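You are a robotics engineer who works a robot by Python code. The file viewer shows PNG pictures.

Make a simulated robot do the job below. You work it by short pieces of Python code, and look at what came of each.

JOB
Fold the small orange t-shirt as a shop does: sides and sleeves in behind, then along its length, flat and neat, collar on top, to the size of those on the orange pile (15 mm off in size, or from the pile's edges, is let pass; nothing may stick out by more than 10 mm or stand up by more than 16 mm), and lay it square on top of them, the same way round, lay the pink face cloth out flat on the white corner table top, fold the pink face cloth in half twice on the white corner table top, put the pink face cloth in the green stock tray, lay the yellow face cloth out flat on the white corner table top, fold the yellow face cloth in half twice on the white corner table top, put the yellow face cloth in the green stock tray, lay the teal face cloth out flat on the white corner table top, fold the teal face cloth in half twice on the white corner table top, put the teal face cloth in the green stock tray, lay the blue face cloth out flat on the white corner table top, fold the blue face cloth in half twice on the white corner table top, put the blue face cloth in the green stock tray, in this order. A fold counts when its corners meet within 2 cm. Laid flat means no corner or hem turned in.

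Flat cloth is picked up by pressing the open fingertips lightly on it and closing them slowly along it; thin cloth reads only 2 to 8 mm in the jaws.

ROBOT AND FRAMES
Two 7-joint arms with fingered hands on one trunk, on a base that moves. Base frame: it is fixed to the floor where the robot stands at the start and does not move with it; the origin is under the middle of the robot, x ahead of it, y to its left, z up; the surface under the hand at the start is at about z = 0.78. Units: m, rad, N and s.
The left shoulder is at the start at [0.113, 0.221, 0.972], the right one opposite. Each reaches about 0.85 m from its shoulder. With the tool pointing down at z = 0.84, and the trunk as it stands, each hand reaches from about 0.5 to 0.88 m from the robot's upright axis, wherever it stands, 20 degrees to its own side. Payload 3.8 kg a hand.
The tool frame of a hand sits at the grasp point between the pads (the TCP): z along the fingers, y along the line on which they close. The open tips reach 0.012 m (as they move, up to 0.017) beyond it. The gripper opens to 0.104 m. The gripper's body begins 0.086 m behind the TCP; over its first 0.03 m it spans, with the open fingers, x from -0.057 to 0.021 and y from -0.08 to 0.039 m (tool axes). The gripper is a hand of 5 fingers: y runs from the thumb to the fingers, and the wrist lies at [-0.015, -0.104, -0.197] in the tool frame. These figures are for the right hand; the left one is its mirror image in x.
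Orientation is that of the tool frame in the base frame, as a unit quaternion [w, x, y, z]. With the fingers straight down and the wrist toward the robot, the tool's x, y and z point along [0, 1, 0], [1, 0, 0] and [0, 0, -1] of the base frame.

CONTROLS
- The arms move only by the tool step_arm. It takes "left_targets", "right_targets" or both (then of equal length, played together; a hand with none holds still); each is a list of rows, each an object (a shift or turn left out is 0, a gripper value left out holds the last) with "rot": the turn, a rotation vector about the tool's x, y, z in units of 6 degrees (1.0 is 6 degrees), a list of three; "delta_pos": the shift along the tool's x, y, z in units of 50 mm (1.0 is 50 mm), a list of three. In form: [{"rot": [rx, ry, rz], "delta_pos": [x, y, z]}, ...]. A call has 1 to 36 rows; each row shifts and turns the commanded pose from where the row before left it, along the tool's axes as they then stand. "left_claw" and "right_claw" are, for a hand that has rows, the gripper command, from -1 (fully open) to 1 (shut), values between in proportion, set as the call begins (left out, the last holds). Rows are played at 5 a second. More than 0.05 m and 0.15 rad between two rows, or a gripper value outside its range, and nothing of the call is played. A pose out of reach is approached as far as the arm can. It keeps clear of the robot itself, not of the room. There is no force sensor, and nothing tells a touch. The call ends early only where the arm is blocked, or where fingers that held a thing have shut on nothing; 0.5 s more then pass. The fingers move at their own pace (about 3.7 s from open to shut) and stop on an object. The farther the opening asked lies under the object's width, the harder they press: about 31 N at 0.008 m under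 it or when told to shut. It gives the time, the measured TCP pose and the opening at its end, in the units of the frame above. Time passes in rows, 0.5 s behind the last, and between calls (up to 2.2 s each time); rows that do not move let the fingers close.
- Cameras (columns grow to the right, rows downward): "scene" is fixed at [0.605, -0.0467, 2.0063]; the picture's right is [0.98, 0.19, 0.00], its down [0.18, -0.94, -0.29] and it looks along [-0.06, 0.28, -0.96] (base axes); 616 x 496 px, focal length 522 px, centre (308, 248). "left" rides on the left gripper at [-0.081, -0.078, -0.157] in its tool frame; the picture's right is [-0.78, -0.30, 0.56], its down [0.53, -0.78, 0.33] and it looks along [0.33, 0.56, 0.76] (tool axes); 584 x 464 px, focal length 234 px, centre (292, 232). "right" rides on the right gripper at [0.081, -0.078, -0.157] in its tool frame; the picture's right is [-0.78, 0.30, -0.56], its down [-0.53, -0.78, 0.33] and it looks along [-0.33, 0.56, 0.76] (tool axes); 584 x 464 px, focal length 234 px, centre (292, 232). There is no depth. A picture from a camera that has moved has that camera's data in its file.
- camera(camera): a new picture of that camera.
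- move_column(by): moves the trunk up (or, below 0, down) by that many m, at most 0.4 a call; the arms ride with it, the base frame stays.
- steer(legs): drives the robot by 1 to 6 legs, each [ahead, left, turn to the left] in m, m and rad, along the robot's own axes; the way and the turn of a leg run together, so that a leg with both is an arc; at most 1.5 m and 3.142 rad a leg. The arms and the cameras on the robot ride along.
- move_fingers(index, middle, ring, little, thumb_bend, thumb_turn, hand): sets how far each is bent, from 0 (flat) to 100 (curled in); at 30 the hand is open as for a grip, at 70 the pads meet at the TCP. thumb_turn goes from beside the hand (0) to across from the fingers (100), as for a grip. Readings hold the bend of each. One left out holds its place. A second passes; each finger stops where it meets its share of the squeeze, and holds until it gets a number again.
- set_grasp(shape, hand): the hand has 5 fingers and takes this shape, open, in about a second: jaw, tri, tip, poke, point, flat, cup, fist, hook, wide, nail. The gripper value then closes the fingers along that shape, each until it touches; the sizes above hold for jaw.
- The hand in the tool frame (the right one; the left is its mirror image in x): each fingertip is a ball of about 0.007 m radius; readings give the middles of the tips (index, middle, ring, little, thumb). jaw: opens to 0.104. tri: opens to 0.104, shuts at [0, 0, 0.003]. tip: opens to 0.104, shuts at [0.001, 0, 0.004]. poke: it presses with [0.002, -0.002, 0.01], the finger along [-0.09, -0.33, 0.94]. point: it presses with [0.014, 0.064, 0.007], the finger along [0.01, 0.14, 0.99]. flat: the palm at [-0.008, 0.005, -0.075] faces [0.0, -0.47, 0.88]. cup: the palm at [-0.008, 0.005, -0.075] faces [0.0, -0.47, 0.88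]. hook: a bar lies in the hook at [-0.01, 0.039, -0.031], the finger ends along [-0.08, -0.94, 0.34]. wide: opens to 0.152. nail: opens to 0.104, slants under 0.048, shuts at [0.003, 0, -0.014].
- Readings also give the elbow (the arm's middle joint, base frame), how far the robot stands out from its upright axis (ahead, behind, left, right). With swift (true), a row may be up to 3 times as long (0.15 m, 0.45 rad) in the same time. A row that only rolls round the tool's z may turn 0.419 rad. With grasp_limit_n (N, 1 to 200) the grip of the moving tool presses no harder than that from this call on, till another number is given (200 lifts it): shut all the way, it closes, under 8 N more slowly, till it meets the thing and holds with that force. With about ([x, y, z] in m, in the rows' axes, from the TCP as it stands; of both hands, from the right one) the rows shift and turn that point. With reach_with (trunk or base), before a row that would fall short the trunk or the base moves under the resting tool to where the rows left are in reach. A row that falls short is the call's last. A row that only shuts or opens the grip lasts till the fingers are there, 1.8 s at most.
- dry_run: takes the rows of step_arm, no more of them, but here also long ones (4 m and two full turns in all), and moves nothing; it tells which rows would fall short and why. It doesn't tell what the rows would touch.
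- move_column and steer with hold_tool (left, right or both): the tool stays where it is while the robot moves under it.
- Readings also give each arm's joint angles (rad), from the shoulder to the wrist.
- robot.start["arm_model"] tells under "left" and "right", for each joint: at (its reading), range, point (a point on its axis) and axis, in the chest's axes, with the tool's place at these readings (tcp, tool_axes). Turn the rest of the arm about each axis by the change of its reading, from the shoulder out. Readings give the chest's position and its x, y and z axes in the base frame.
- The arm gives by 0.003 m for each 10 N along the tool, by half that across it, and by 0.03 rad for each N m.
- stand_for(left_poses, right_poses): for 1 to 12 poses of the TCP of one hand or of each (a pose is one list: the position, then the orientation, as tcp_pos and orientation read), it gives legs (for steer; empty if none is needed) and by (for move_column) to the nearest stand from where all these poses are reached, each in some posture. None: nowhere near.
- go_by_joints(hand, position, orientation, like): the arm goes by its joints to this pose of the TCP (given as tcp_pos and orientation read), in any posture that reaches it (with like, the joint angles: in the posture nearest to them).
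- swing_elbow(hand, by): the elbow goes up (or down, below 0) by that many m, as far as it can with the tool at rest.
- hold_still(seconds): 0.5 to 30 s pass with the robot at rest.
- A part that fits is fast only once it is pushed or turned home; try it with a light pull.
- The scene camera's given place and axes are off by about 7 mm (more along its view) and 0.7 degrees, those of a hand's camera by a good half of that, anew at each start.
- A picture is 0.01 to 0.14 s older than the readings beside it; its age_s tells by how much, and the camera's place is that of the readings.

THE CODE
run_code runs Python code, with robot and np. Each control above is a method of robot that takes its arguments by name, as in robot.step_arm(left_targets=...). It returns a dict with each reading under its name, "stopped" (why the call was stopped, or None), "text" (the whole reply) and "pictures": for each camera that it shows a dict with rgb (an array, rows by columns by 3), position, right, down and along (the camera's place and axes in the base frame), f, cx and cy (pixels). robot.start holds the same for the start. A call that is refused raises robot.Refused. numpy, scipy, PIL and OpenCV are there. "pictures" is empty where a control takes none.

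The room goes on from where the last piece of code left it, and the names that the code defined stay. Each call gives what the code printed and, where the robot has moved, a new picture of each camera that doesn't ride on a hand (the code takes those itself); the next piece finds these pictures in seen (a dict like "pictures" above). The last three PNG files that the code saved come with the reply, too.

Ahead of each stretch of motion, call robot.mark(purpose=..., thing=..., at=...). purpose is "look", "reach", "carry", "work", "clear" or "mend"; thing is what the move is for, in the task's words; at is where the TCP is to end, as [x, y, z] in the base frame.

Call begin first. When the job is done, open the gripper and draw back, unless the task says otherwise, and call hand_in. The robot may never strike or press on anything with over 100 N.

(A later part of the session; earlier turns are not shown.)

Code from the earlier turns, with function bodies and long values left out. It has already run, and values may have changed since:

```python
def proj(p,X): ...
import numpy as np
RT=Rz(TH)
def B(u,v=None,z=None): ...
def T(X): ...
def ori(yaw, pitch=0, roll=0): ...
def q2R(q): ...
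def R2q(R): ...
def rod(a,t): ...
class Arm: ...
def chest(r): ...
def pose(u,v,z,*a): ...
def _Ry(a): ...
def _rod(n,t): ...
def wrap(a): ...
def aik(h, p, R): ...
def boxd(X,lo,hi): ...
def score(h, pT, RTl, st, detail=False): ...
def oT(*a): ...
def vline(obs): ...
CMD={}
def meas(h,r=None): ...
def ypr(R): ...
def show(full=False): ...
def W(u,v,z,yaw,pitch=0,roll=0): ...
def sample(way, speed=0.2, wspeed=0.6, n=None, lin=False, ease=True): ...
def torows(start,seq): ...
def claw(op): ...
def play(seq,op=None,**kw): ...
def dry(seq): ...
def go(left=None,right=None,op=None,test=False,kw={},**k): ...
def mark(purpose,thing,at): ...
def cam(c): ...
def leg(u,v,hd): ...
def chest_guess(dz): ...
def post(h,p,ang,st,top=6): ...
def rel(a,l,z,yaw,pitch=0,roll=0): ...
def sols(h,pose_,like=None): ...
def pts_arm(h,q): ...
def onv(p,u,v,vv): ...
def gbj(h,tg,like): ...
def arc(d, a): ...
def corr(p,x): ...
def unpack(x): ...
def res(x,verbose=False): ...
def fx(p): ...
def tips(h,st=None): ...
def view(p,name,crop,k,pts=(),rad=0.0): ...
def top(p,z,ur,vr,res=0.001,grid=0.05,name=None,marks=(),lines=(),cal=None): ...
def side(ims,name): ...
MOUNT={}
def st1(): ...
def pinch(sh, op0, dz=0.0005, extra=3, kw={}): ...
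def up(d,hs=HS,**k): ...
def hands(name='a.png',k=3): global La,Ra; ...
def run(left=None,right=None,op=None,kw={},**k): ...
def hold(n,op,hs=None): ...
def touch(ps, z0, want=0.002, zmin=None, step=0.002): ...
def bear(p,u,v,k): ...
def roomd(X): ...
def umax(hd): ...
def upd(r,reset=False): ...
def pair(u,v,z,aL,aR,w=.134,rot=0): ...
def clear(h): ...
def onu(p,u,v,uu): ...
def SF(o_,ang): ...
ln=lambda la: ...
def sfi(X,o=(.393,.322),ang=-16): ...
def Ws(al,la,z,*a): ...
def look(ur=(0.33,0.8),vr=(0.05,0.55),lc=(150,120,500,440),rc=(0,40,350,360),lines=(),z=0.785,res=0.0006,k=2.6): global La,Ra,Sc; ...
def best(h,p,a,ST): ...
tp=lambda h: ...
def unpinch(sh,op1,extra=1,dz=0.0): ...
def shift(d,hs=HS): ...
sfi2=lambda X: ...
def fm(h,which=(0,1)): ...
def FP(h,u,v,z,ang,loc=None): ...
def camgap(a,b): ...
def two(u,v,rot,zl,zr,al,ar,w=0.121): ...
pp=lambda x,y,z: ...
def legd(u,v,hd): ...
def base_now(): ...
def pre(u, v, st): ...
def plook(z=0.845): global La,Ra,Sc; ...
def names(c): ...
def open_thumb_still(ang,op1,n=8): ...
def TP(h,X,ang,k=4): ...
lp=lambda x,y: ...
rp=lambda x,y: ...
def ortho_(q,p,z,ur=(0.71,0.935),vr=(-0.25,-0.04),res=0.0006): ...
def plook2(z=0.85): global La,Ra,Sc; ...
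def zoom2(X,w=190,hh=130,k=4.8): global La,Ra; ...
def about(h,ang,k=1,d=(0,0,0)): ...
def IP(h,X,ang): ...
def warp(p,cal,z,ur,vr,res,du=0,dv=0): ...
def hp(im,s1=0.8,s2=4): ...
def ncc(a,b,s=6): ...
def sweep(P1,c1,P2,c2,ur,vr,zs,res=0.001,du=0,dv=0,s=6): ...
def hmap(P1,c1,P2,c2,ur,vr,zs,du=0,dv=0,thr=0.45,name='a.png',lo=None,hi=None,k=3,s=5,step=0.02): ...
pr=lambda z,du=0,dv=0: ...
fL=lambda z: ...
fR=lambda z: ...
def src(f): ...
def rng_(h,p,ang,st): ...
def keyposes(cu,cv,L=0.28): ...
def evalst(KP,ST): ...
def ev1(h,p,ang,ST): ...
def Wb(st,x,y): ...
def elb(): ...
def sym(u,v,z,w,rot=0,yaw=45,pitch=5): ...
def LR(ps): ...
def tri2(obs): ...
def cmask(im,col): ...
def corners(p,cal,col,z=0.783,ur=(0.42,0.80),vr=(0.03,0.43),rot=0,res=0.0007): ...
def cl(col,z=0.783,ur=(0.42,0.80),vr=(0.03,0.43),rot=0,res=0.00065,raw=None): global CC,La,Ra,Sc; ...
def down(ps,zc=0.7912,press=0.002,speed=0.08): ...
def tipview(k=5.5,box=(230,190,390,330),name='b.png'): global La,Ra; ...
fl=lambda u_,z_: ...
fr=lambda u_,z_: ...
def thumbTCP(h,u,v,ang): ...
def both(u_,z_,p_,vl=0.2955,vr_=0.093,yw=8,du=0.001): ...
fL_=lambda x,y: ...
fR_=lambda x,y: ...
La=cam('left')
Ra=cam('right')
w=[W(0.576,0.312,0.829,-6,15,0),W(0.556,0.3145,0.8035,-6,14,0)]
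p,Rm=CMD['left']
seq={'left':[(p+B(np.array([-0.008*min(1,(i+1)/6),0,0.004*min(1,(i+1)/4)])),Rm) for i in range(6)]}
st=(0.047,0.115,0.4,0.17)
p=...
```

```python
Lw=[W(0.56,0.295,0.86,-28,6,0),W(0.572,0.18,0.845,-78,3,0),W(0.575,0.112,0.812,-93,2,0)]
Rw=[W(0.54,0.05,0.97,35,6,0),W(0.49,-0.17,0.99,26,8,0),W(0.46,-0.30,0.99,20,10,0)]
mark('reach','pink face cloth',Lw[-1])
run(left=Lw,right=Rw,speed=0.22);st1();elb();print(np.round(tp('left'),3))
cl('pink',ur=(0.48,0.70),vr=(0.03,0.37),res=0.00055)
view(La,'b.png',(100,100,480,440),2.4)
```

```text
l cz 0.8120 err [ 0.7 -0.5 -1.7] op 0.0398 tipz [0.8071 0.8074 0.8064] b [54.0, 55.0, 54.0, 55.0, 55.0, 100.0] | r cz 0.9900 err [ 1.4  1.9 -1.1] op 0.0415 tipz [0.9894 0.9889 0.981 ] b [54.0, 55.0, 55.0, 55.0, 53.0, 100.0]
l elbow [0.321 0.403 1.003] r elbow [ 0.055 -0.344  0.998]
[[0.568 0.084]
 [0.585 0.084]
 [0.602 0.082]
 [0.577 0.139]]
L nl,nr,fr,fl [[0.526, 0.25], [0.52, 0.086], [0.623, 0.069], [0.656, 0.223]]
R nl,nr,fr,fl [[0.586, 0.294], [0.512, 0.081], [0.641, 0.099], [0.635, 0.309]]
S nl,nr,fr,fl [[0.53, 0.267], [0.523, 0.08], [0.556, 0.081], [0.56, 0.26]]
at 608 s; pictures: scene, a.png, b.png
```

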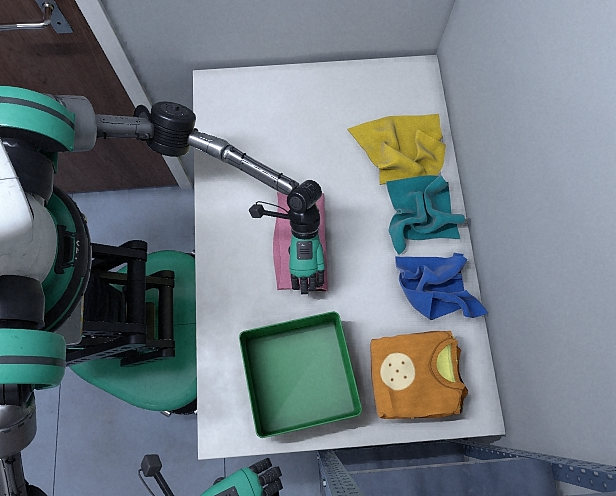

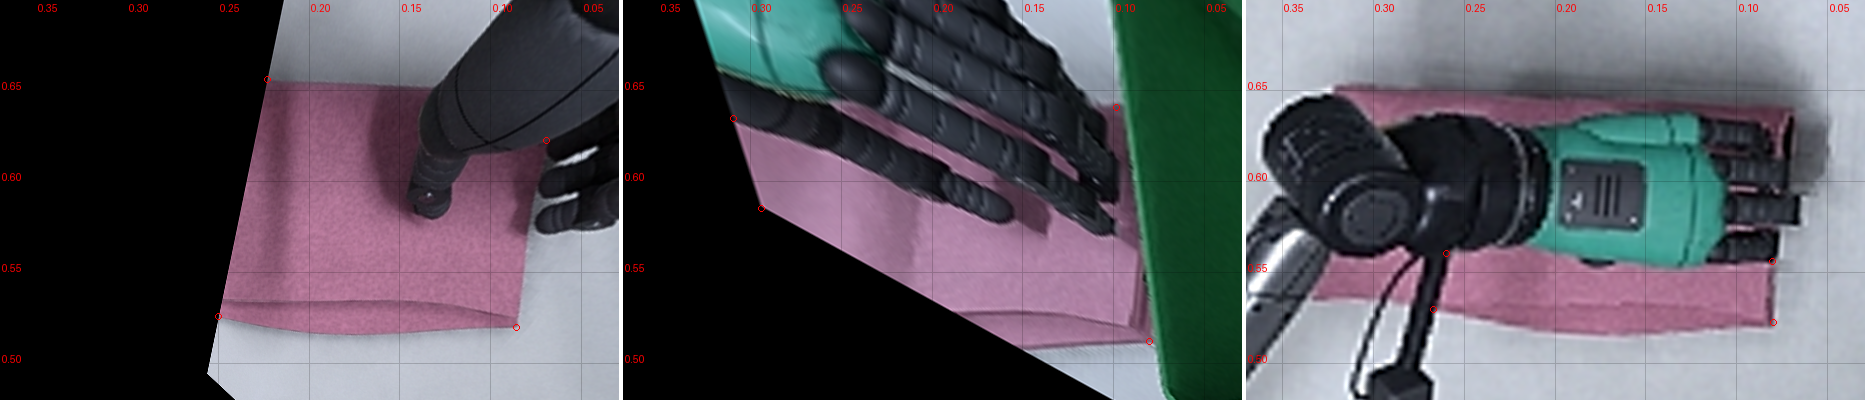

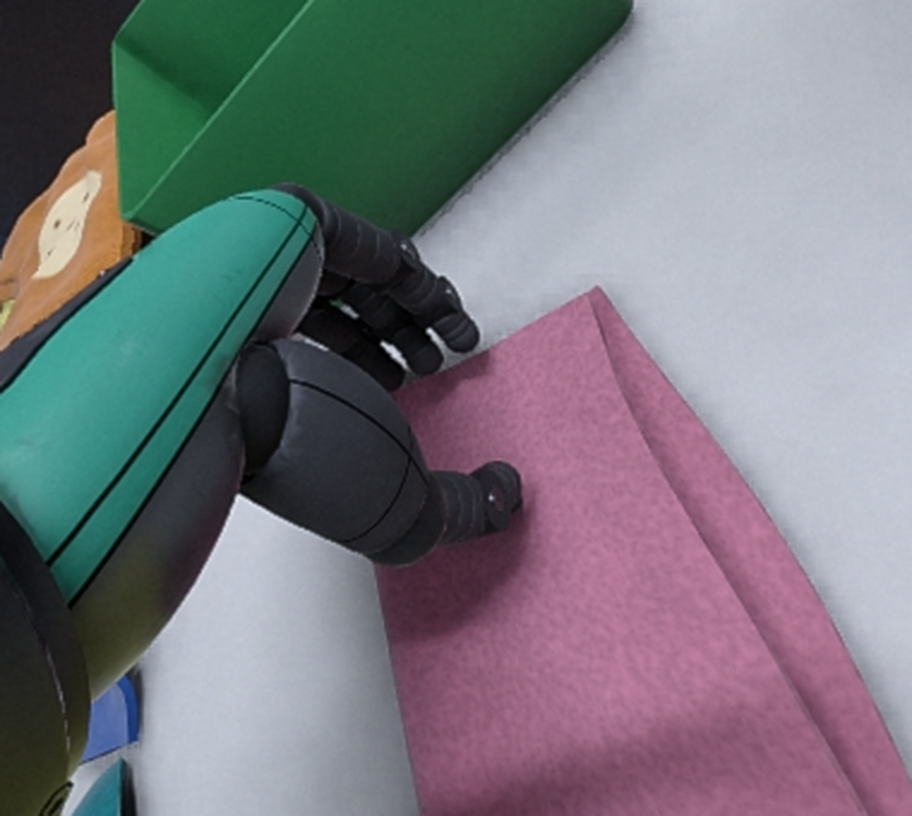

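```python
down({'left':(0.580,0.115,-93,2,0)},zc=0.7937,press=0.003);print(np.round(tp('left'),3))
pinch({'left':1},0.04,kw=dict(grasp_limit_n=15));st1()
mark('work','pink face cloth',W(0.593,0.28,0.806,-93,20,0))
P0=T(CMD['left'][0]);print(P0)
run(left=[W(P0[0],P0[1]+0.012,0.822,-93,3,0)],speed=0.08)
La=cam('left');Ra=cam('right')
a=proj(corr(Ra,MOUNT['right']),CMD['left'][0]).astype(int)
side([view(La,'b.png',(170,150,450,400),3.2),view(Ra,'b.png',(a[0]-50,a[1]-50,a[0]+50,a[1]+50),8)],'b.png')
```

```text
l cz 0.7924 err [ 0.  -1.3  1.3] op 0.04 tipz [0.7905 0.7908 0.7898] b [54.0, 55.0, 54.0, 55.0, 54.0, 100.0] | r cz 0.9900 err [ 0.6  2.1 -0.6] op 0.0415 tipz [0.9898 0.9894 0.9815] b [54.0, 55.0, 55.0, 55.0, 53.0, 100.0]
[[0.572 0.087]
 [0.589 0.087]
 [0.605 0.084]
 [0.581 0.142]]
l cz 0.7929 err [ 1.9 -0.1  1.3] op 0.0 tipz [0.7896 0.7892 0.7892] b [69.0, 70.0, 72.0, 72.0, 69.0, 100.0] | r cz 0.9900 err [ 1.1  2.2 -0.8] op 0.0415 tipz [0.9896 0.9892 0.9813] b [54.0, 55.0, 55.0, 55.0, 53.0, 100.0]
[0.57829641 0.09702886 0.7929    ]
at 612 s; pictures: scene, b.png
```

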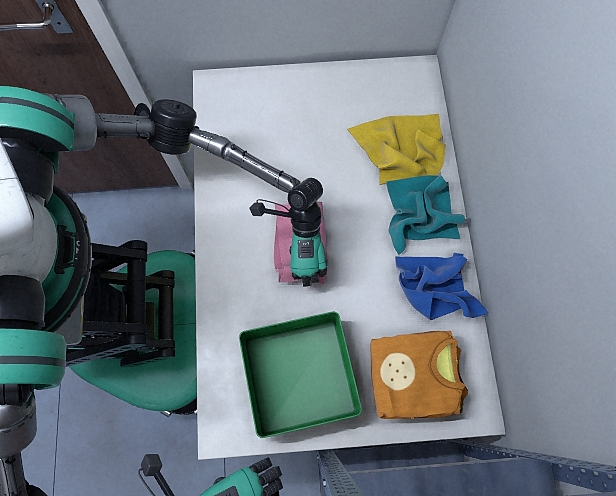

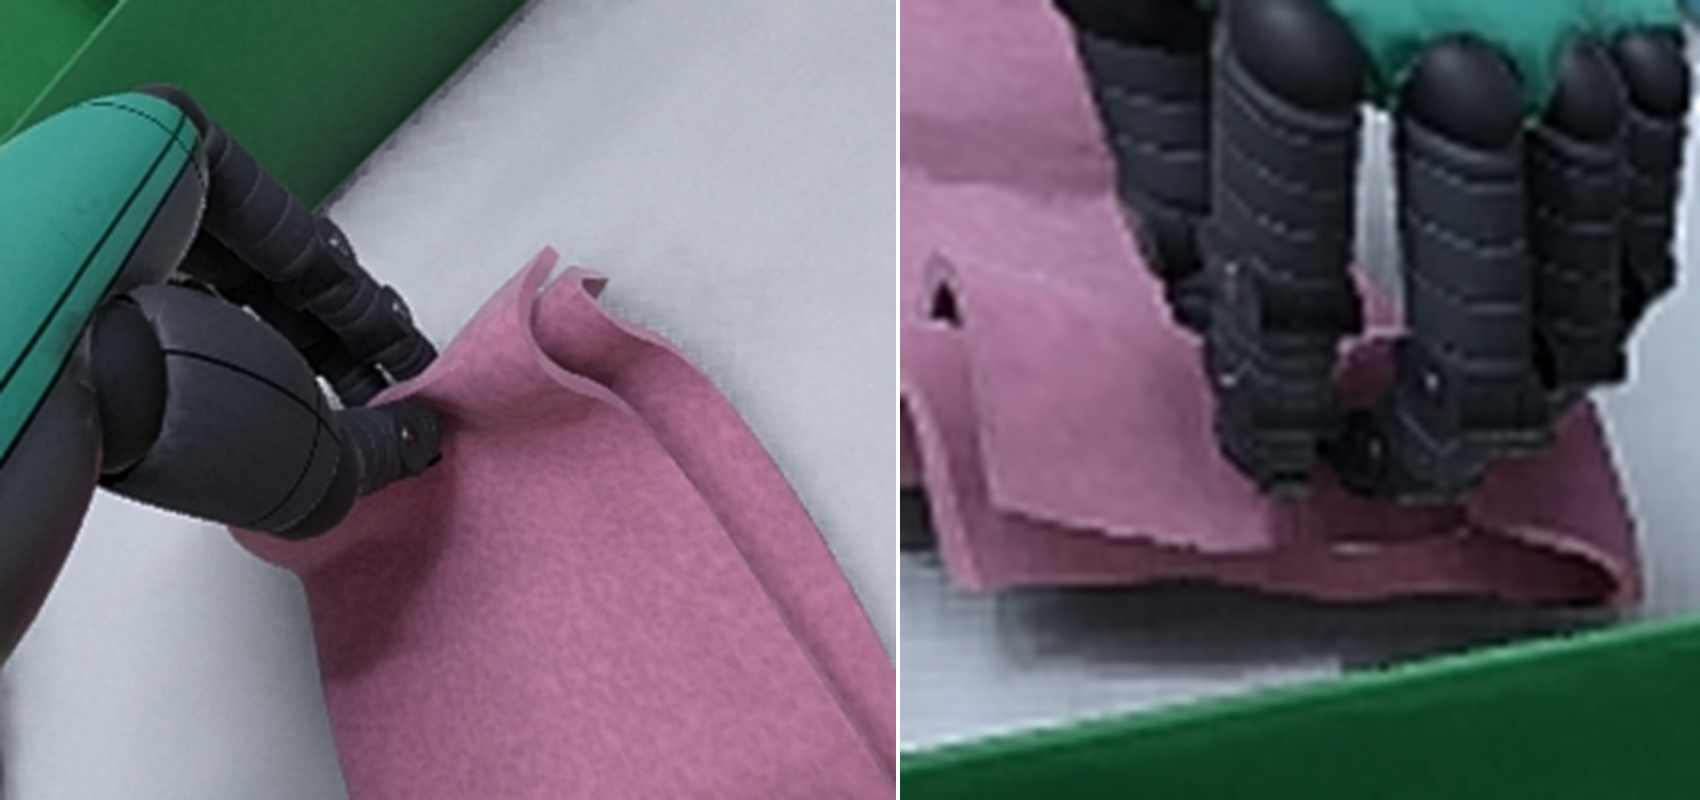

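```python
cl('pink',ur=(0.48,0.70),vr=(0.03,0.37),res=0.00055)
Sc=cam('scene');top(Sc,0.785,(0.48,0.70),(0.05,0.37),res=0.0003,grid=0.02,name='b.png');print(T(CMD['left'][0]))
```

```text
L nl,nr,fr,fl [[0.527, 0.249], [0.535, 0.078], [0.677, 0.097], [0.655, 0.223]]
R nl,nr,fr,fl [[0.586, 0.294], [0.524, 0.11], [0.641, 0.102], [0.645, 0.313]]
S nl,nr,fr,fl [[0.531, 0.272], [0.525, 0.1], [0.569, 0.102], [0.564, 0.263]]
[0.57829641 0.10902886 0.822     ]
at 612 s; pictures: a.png, b.png
```

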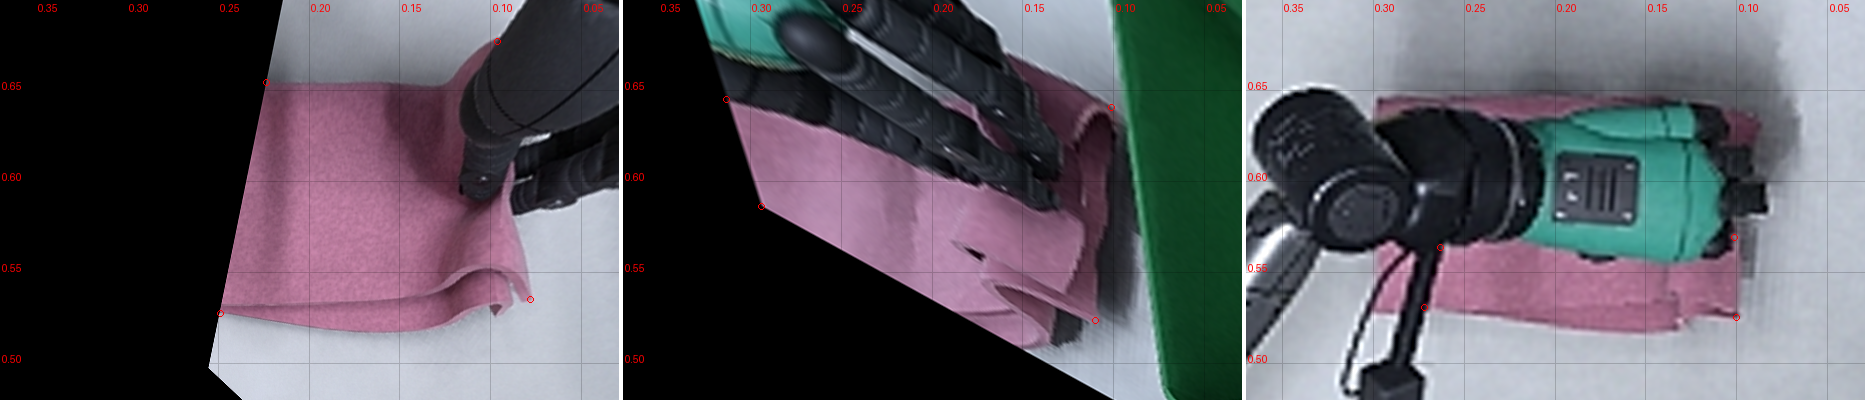

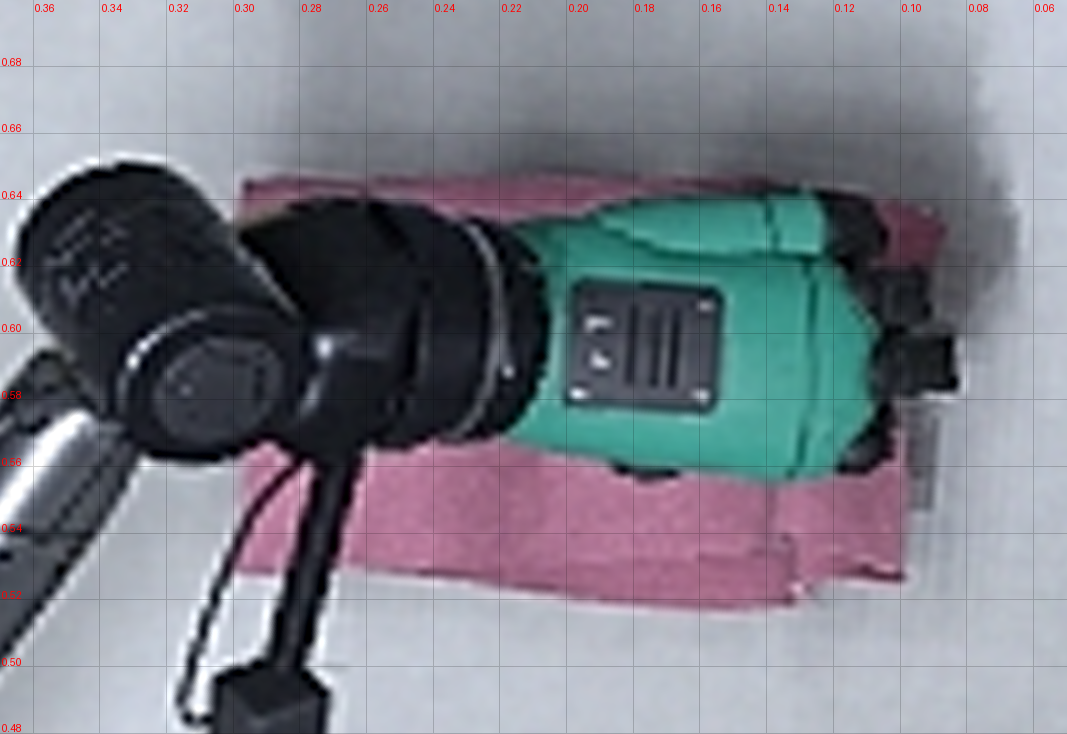

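```python
w=[W(0.580,0.140,0.850,-93,6,0),W(0.583,0.180,0.863,-93,12,0),W(0.586,0.213,0.845,-93,18,0),W(0.587,0.230,0.820,-93,20,0)]
mark('work','pink face cloth',w[-1])
run(left=w,speed=0.08);st1();elb()
cl('pink',ur=(0.48,0.70),vr=(0.10,0.37),res=0.00045)
a=proj(corr(Ra,MOUNT['right']),CMD['left'][0]).astype(int)
side([view(La,'b.png',(170,150,450,464),2.8),view(Ra,'b.png',(a[0]-50,a[1]-50,a[0]+50,a[1]+50),8)],'b.png')
```

```text
l cz 0.8200 err [ 1.3  0.3 -1. ] op 0.0 tipz [0.816  0.8156 0.8117] b [68.0, 70.0, 72.0, 72.0, 68.0, 100.0] | r cz 0.9900 err [ 1.5  2.2 -1.2] op 0.0415 tipz [0.9893 0.9888 0.9809] b [54.0, 55.0, 55.0, 55.0, 53.0, 100.0]
l elbow [0.29  0.458 0.994] r elbow [ 0.056 -0.344  0.998]
L nl,nr,fr,fl [[0.53, 0.305], [0.52, 0.162], [0.602, 0.157], [0.656, 0.292]]
R nl,nr,fr,fl [[0.586, 0.294], [0.525, 0.18], [0.645, 0.185], [0.675, 0.297]]
S nl,nr,fr,fl [[0.528, 0.301], [0.52, 0.178], [0.648, 0.179], [0.649, 0.253]]
at 615 s; pictures: scene, a.png, b.png
```

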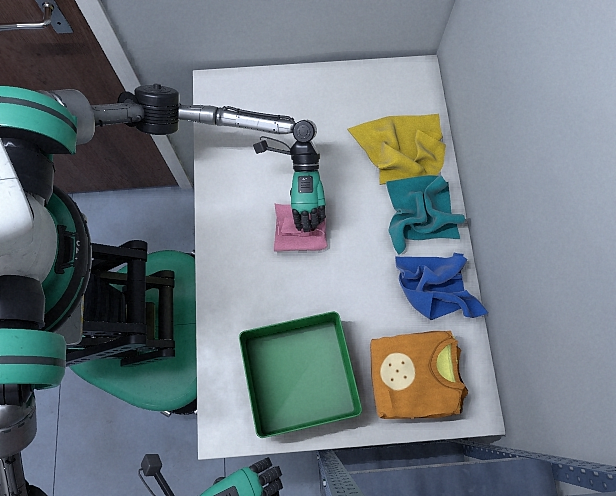

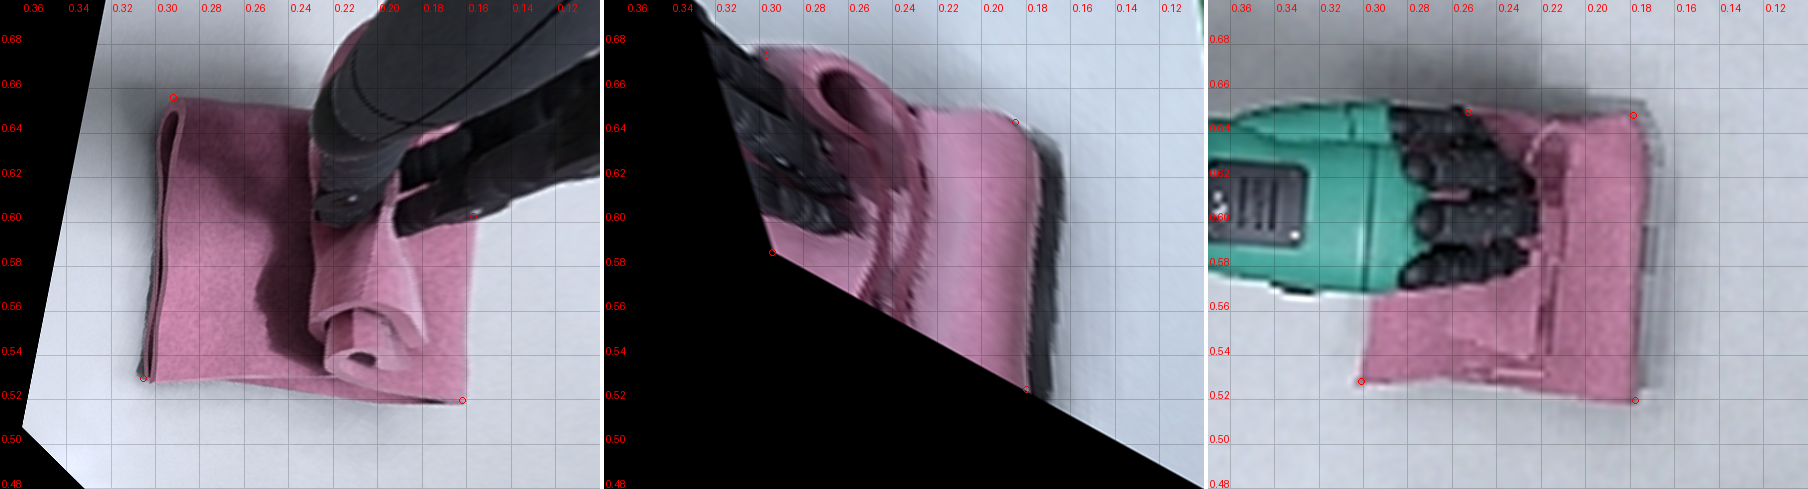

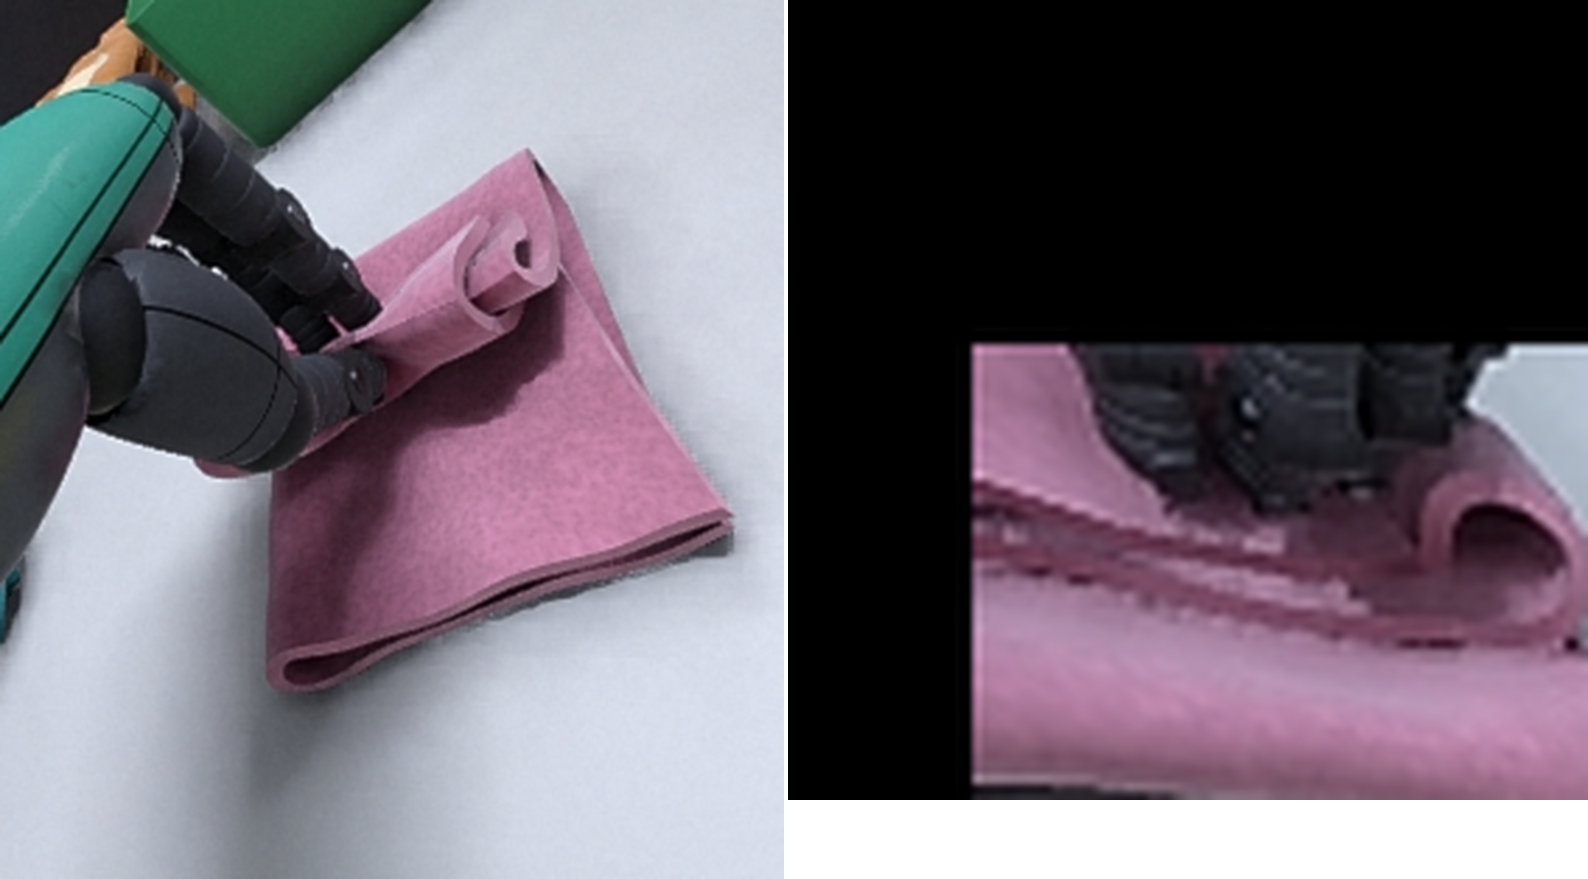

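```python
run(left=[W(0.586,0.241,0.817,-93,16,0)],speed=0.05)
Sc=cam('scene');i1=top(Sc,0.789,(0.48,0.70),(0.12,0.35),res=0.0003,grid=0.02)
unpinch({'left':1},0.045);st1();print(np.round(tp('left'),3))
Sc=cam('scene');La=cam('left');i2=top(Sc,0.789,(0.48,0.70),(0.12,0.35),res=0.0003,grid=0.02);side([i1,i2],'a.png')
view(La,'b.png',(170,150,450,464),2.8)
```

```text
l cz 0.8170 err [ 1.5  0.3 -1.7] op 0.0464 tipz [0.8194 0.8193 0.8032] b [53.0, 53.0, 53.0, 53.0, 51.0, 100.0] | r cz 0.9900 err [ 1.4  2.3 -1.2] op 0.0415 tipz [0.9893 0.9888 0.9809] b [54.0, 55.0, 55.0, 55.0, 53.0, 100.0]
[[0.581 0.233]
 [0.599 0.232]
 [0.614 0.232]
 [0.59  0.291]]
at 618 s; pictures: scene, a.png, b.png
```

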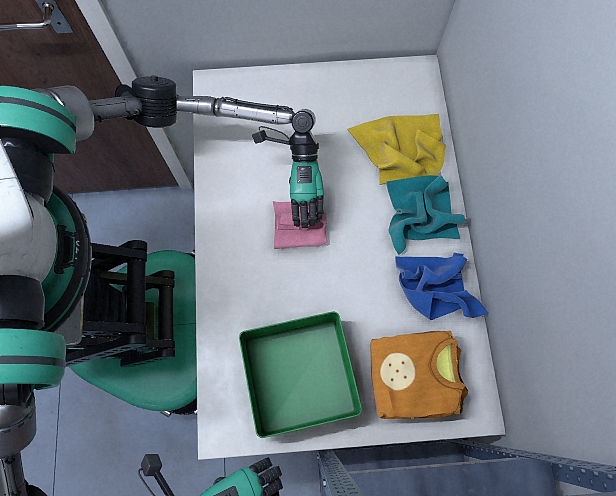

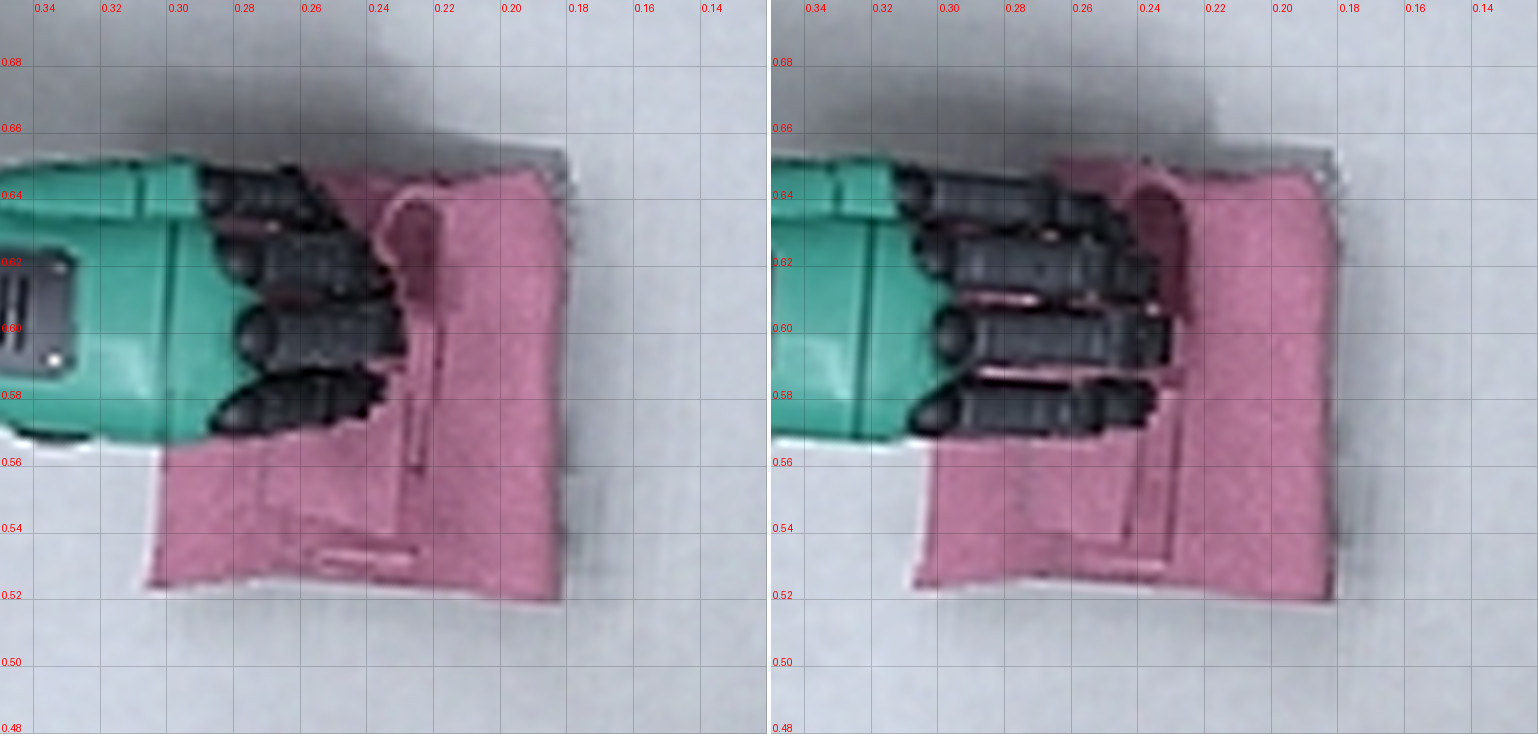

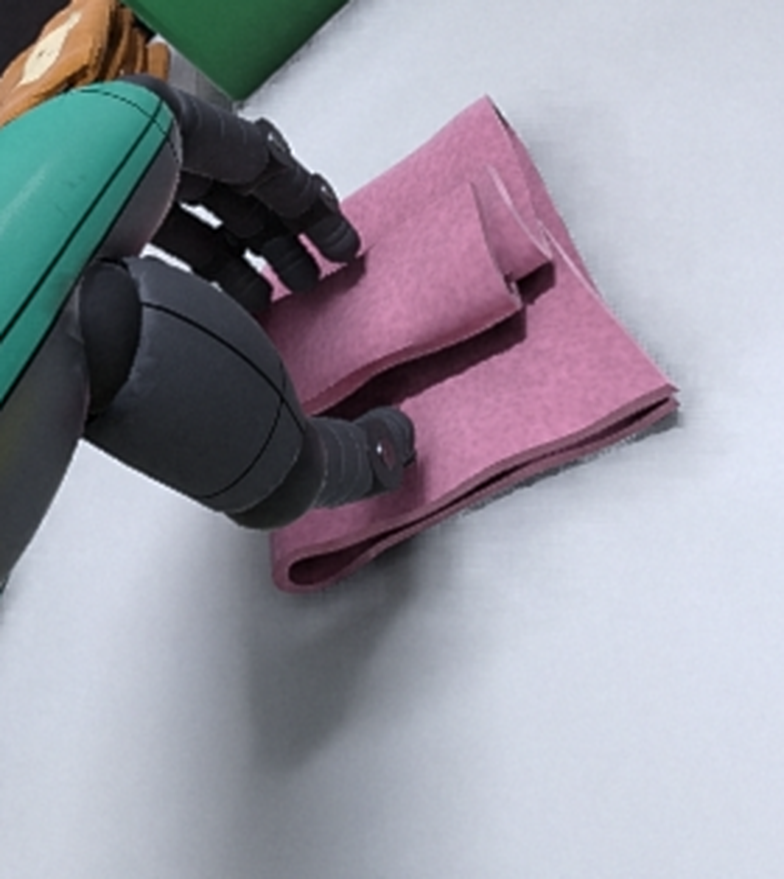

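```python
a1=(-93,-6,0)
w=[FP('left',0.586,0.213,0.816,(-93,6,0)),FP('left',0.585,0.213,0.8045,a1),FP('left',0.586,0.24,0.804,a1),FP('left',0.587,0.266,0.805,a1),FP('left',0.588,0.29,0.822,a1)]
mark('work','pink face cloth',w[-1])
run(left=w,speed=0.06);st1();elb()
cl('pink',ur=(0.48,0.70),vr=(0.12,0.37),res=0.00045)
view(La,'b.png',(170,150,450,464),2.8)
```

```text
l cz 0.8293 err [ 1.4  0.1 -1.6] op 0.0464 tipz [0.8206 0.8206 0.8271] b [53.0, 53.0, 53.0, 53.0, 51.0, 100.0] | r cz 0.9900 err [ 1.4  2.2 -1.2] op 0.0415 tipz [0.9893 0.9888 0.9809] b [54.0, 55.0, 55.0, 55.0, 53.0, 100.0]
l elbow [0.292 0.495 1.032] r elbow [ 0.055 -0.344  0.998]
L nl,nr,fr,fl [[0.525, 0.312], [0.521, 0.172], [0.618, 0.172], [0.639, 0.309]]
R nl,nr,fr,fl [[0.586, 0.294], [0.53, 0.189], [0.646, 0.199], [0.667, 0.319]]
S nl,nr,fr,fl [[0.524, 0.31], [0.52, 0.186], [0.648, 0.19], [0.655, 0.312]]
at 620 s; pictures: scene, a.png, b.png
```

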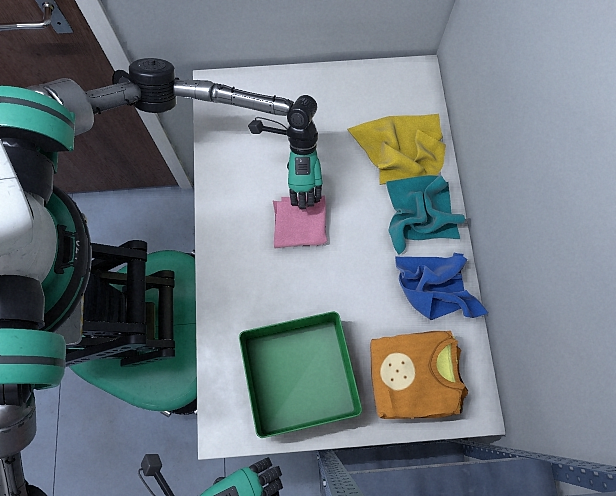

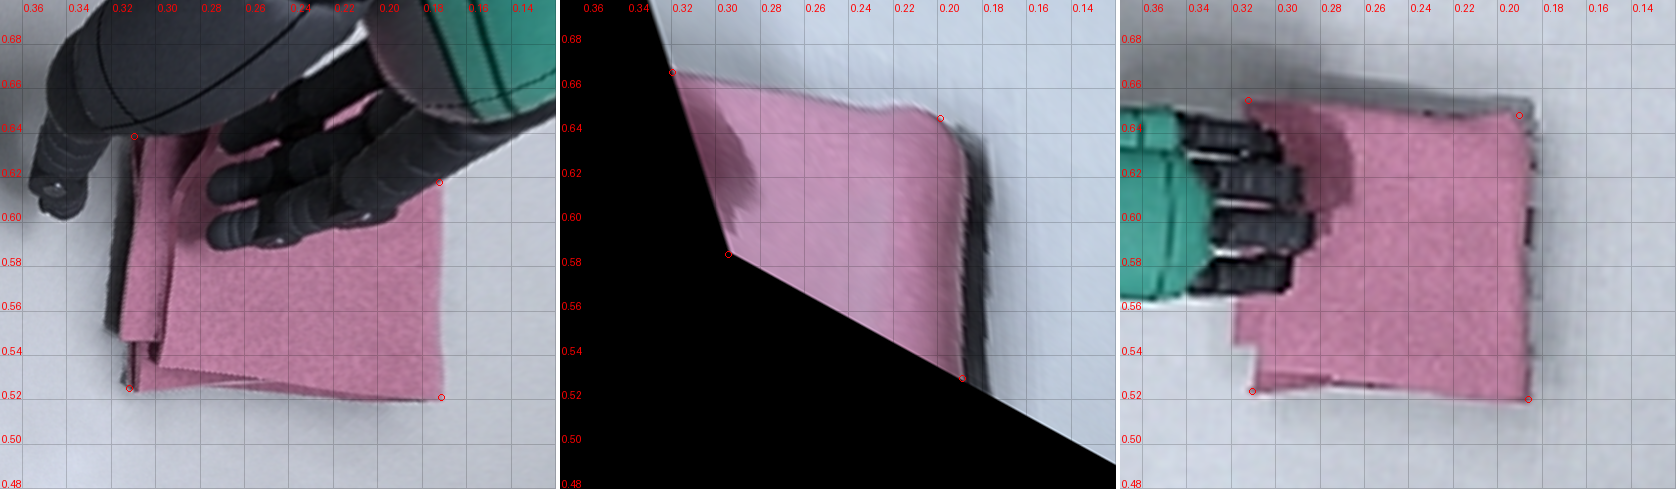

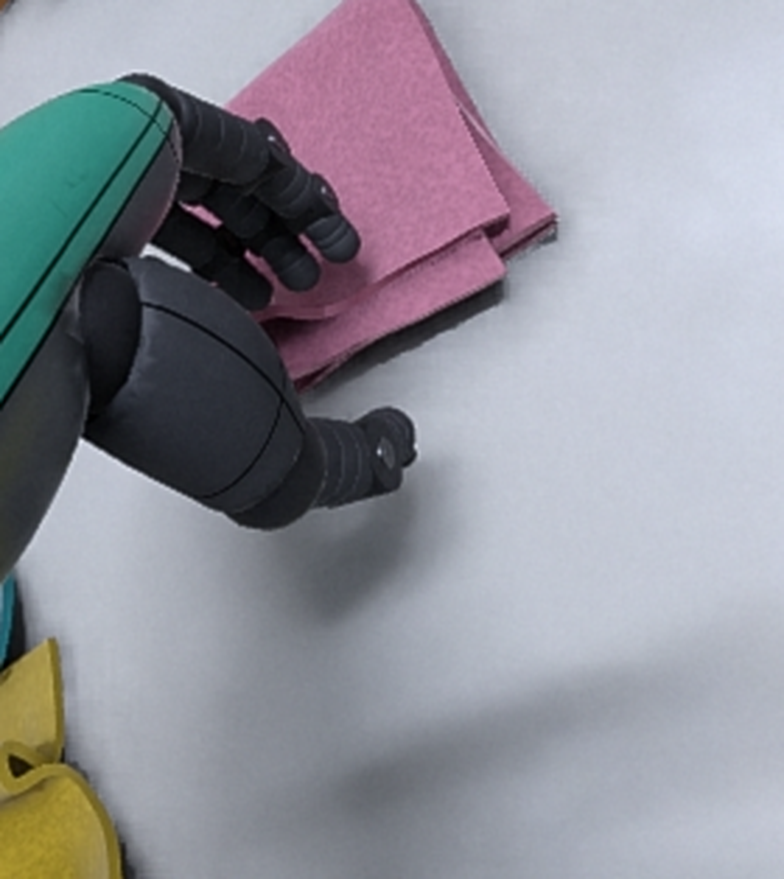

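```python
La=cam('left');Sc=cam('scene');qL=corr(La,MOUNT['left']);qS=fx(Sc)
X=B(np.array([0.535,0.31,0.787]));b=proj(qL,X).astype(int);a=proj(qS,X).astype(int);print(a,b,T(La['position']))
side([view(La,'b.png',(b[0]-30,b[1]-30,b[0]+30,b[1]+30),14),view(Sc,'b.png',(a[0]-15,a[1]-15,a[0]+15,a[1]+15),28)],'b.png')
side([top(La,z,(0.51,0.57),(0.28,0.335),res=0.0001,grid=0.01,cal=MOUNT['left']) for z in (0.784,0.790,0.794)],'a.png')
```

```text
[277 200] [357 233] [0.51093081 0.38485674 0.9923    ]
at 620 s; pictures: b.png, a.png
```

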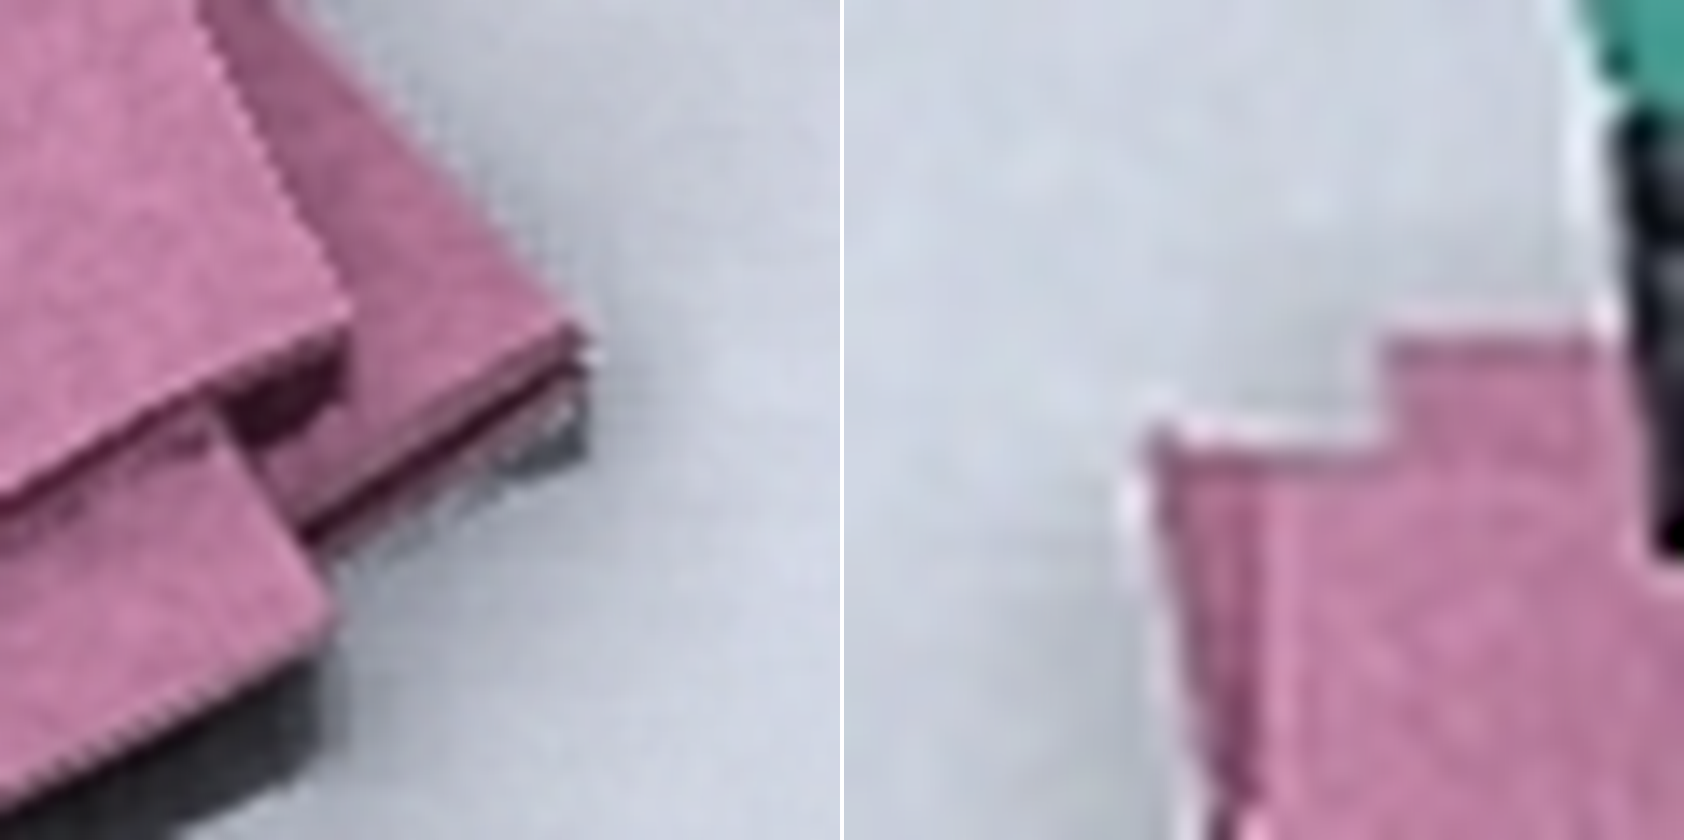

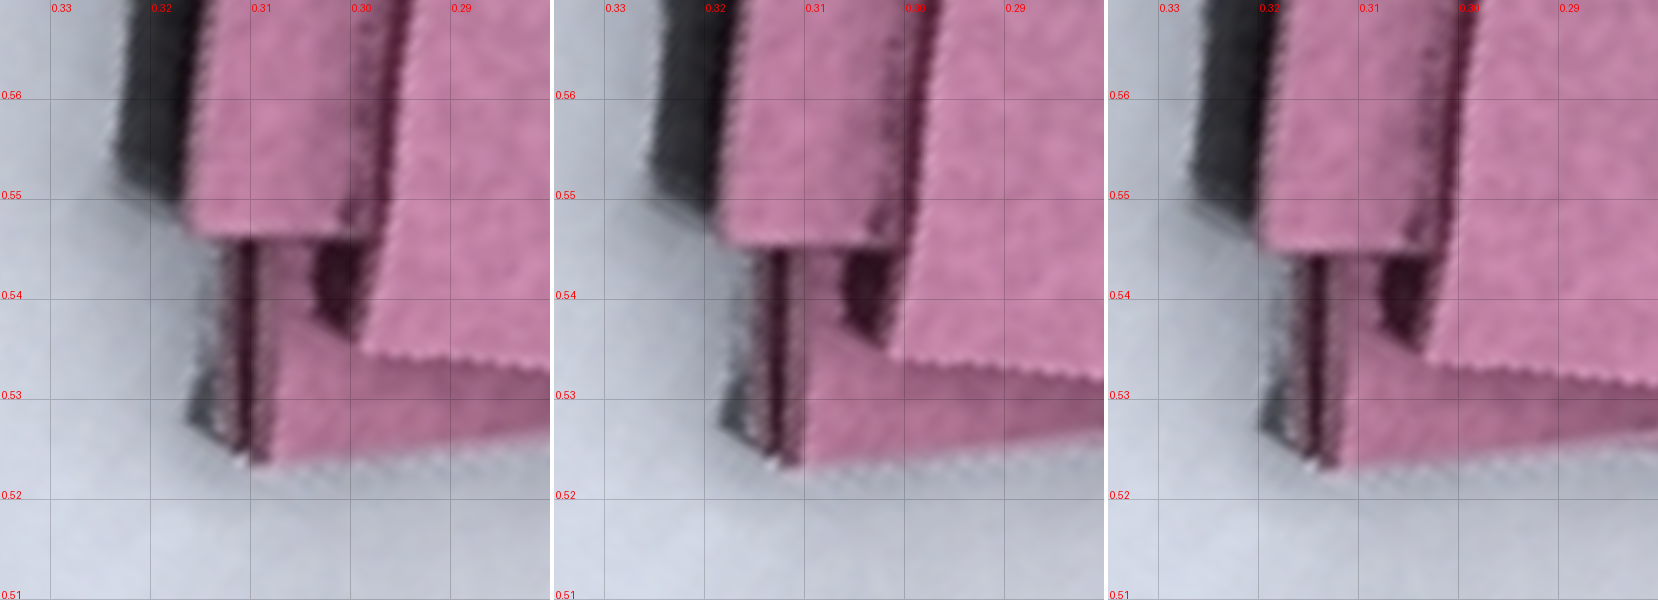

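```python
aS=(-93,20,0)
w=[TP('left',(0.562,0.340,0.808),(-93,10,0)),TP('left',(0.555,0.330,0.7885),aS),TP('left',(0.555,0.321,0.7882),aS),TP('left',(0.555,0.313,0.797),aS),TP('left',(0.555,0.309,0.800),aS)]
mark('mend','pink face cloth',w[-1])
run(left=w,speed=0.04);st1();elb();print((tips('left')@RT).round(3))
La=cam('left');Sc=cam('scene')
side([view(La,'b.png',(240,210,380,330),7),top(Sc,0.79,(0.50,0.67),(0.17,0.35),res=0.0002,grid=0.02)],'b.png')
```

```text
l cz 0.8141 err [ 1.7  0.4 -1.3] op 0.0464 tipz [0.8191 0.819  0.7986] b [53.0, 53.0, 53.0, 53.0, 51.0, 100.0] | r cz 0.9900 err [ 1.5  2.1 -1.3] op 0.0415 tipz [0.9892 0.9887 0.9808] b [54.0, 55.0, 55.0, 55.0, 53.0, 100.0]
l elbow [0.256 0.501 0.995] r elbow [ 0.056 -0.344  0.998]
[[0.548 0.253 0.819]
 [0.566 0.252 0.819]
 [0.581 0.252 0.823]
 [0.596 0.253 0.835]
 [0.557 0.309 0.799]]
at 623 s; pictures: scene, b.png
```

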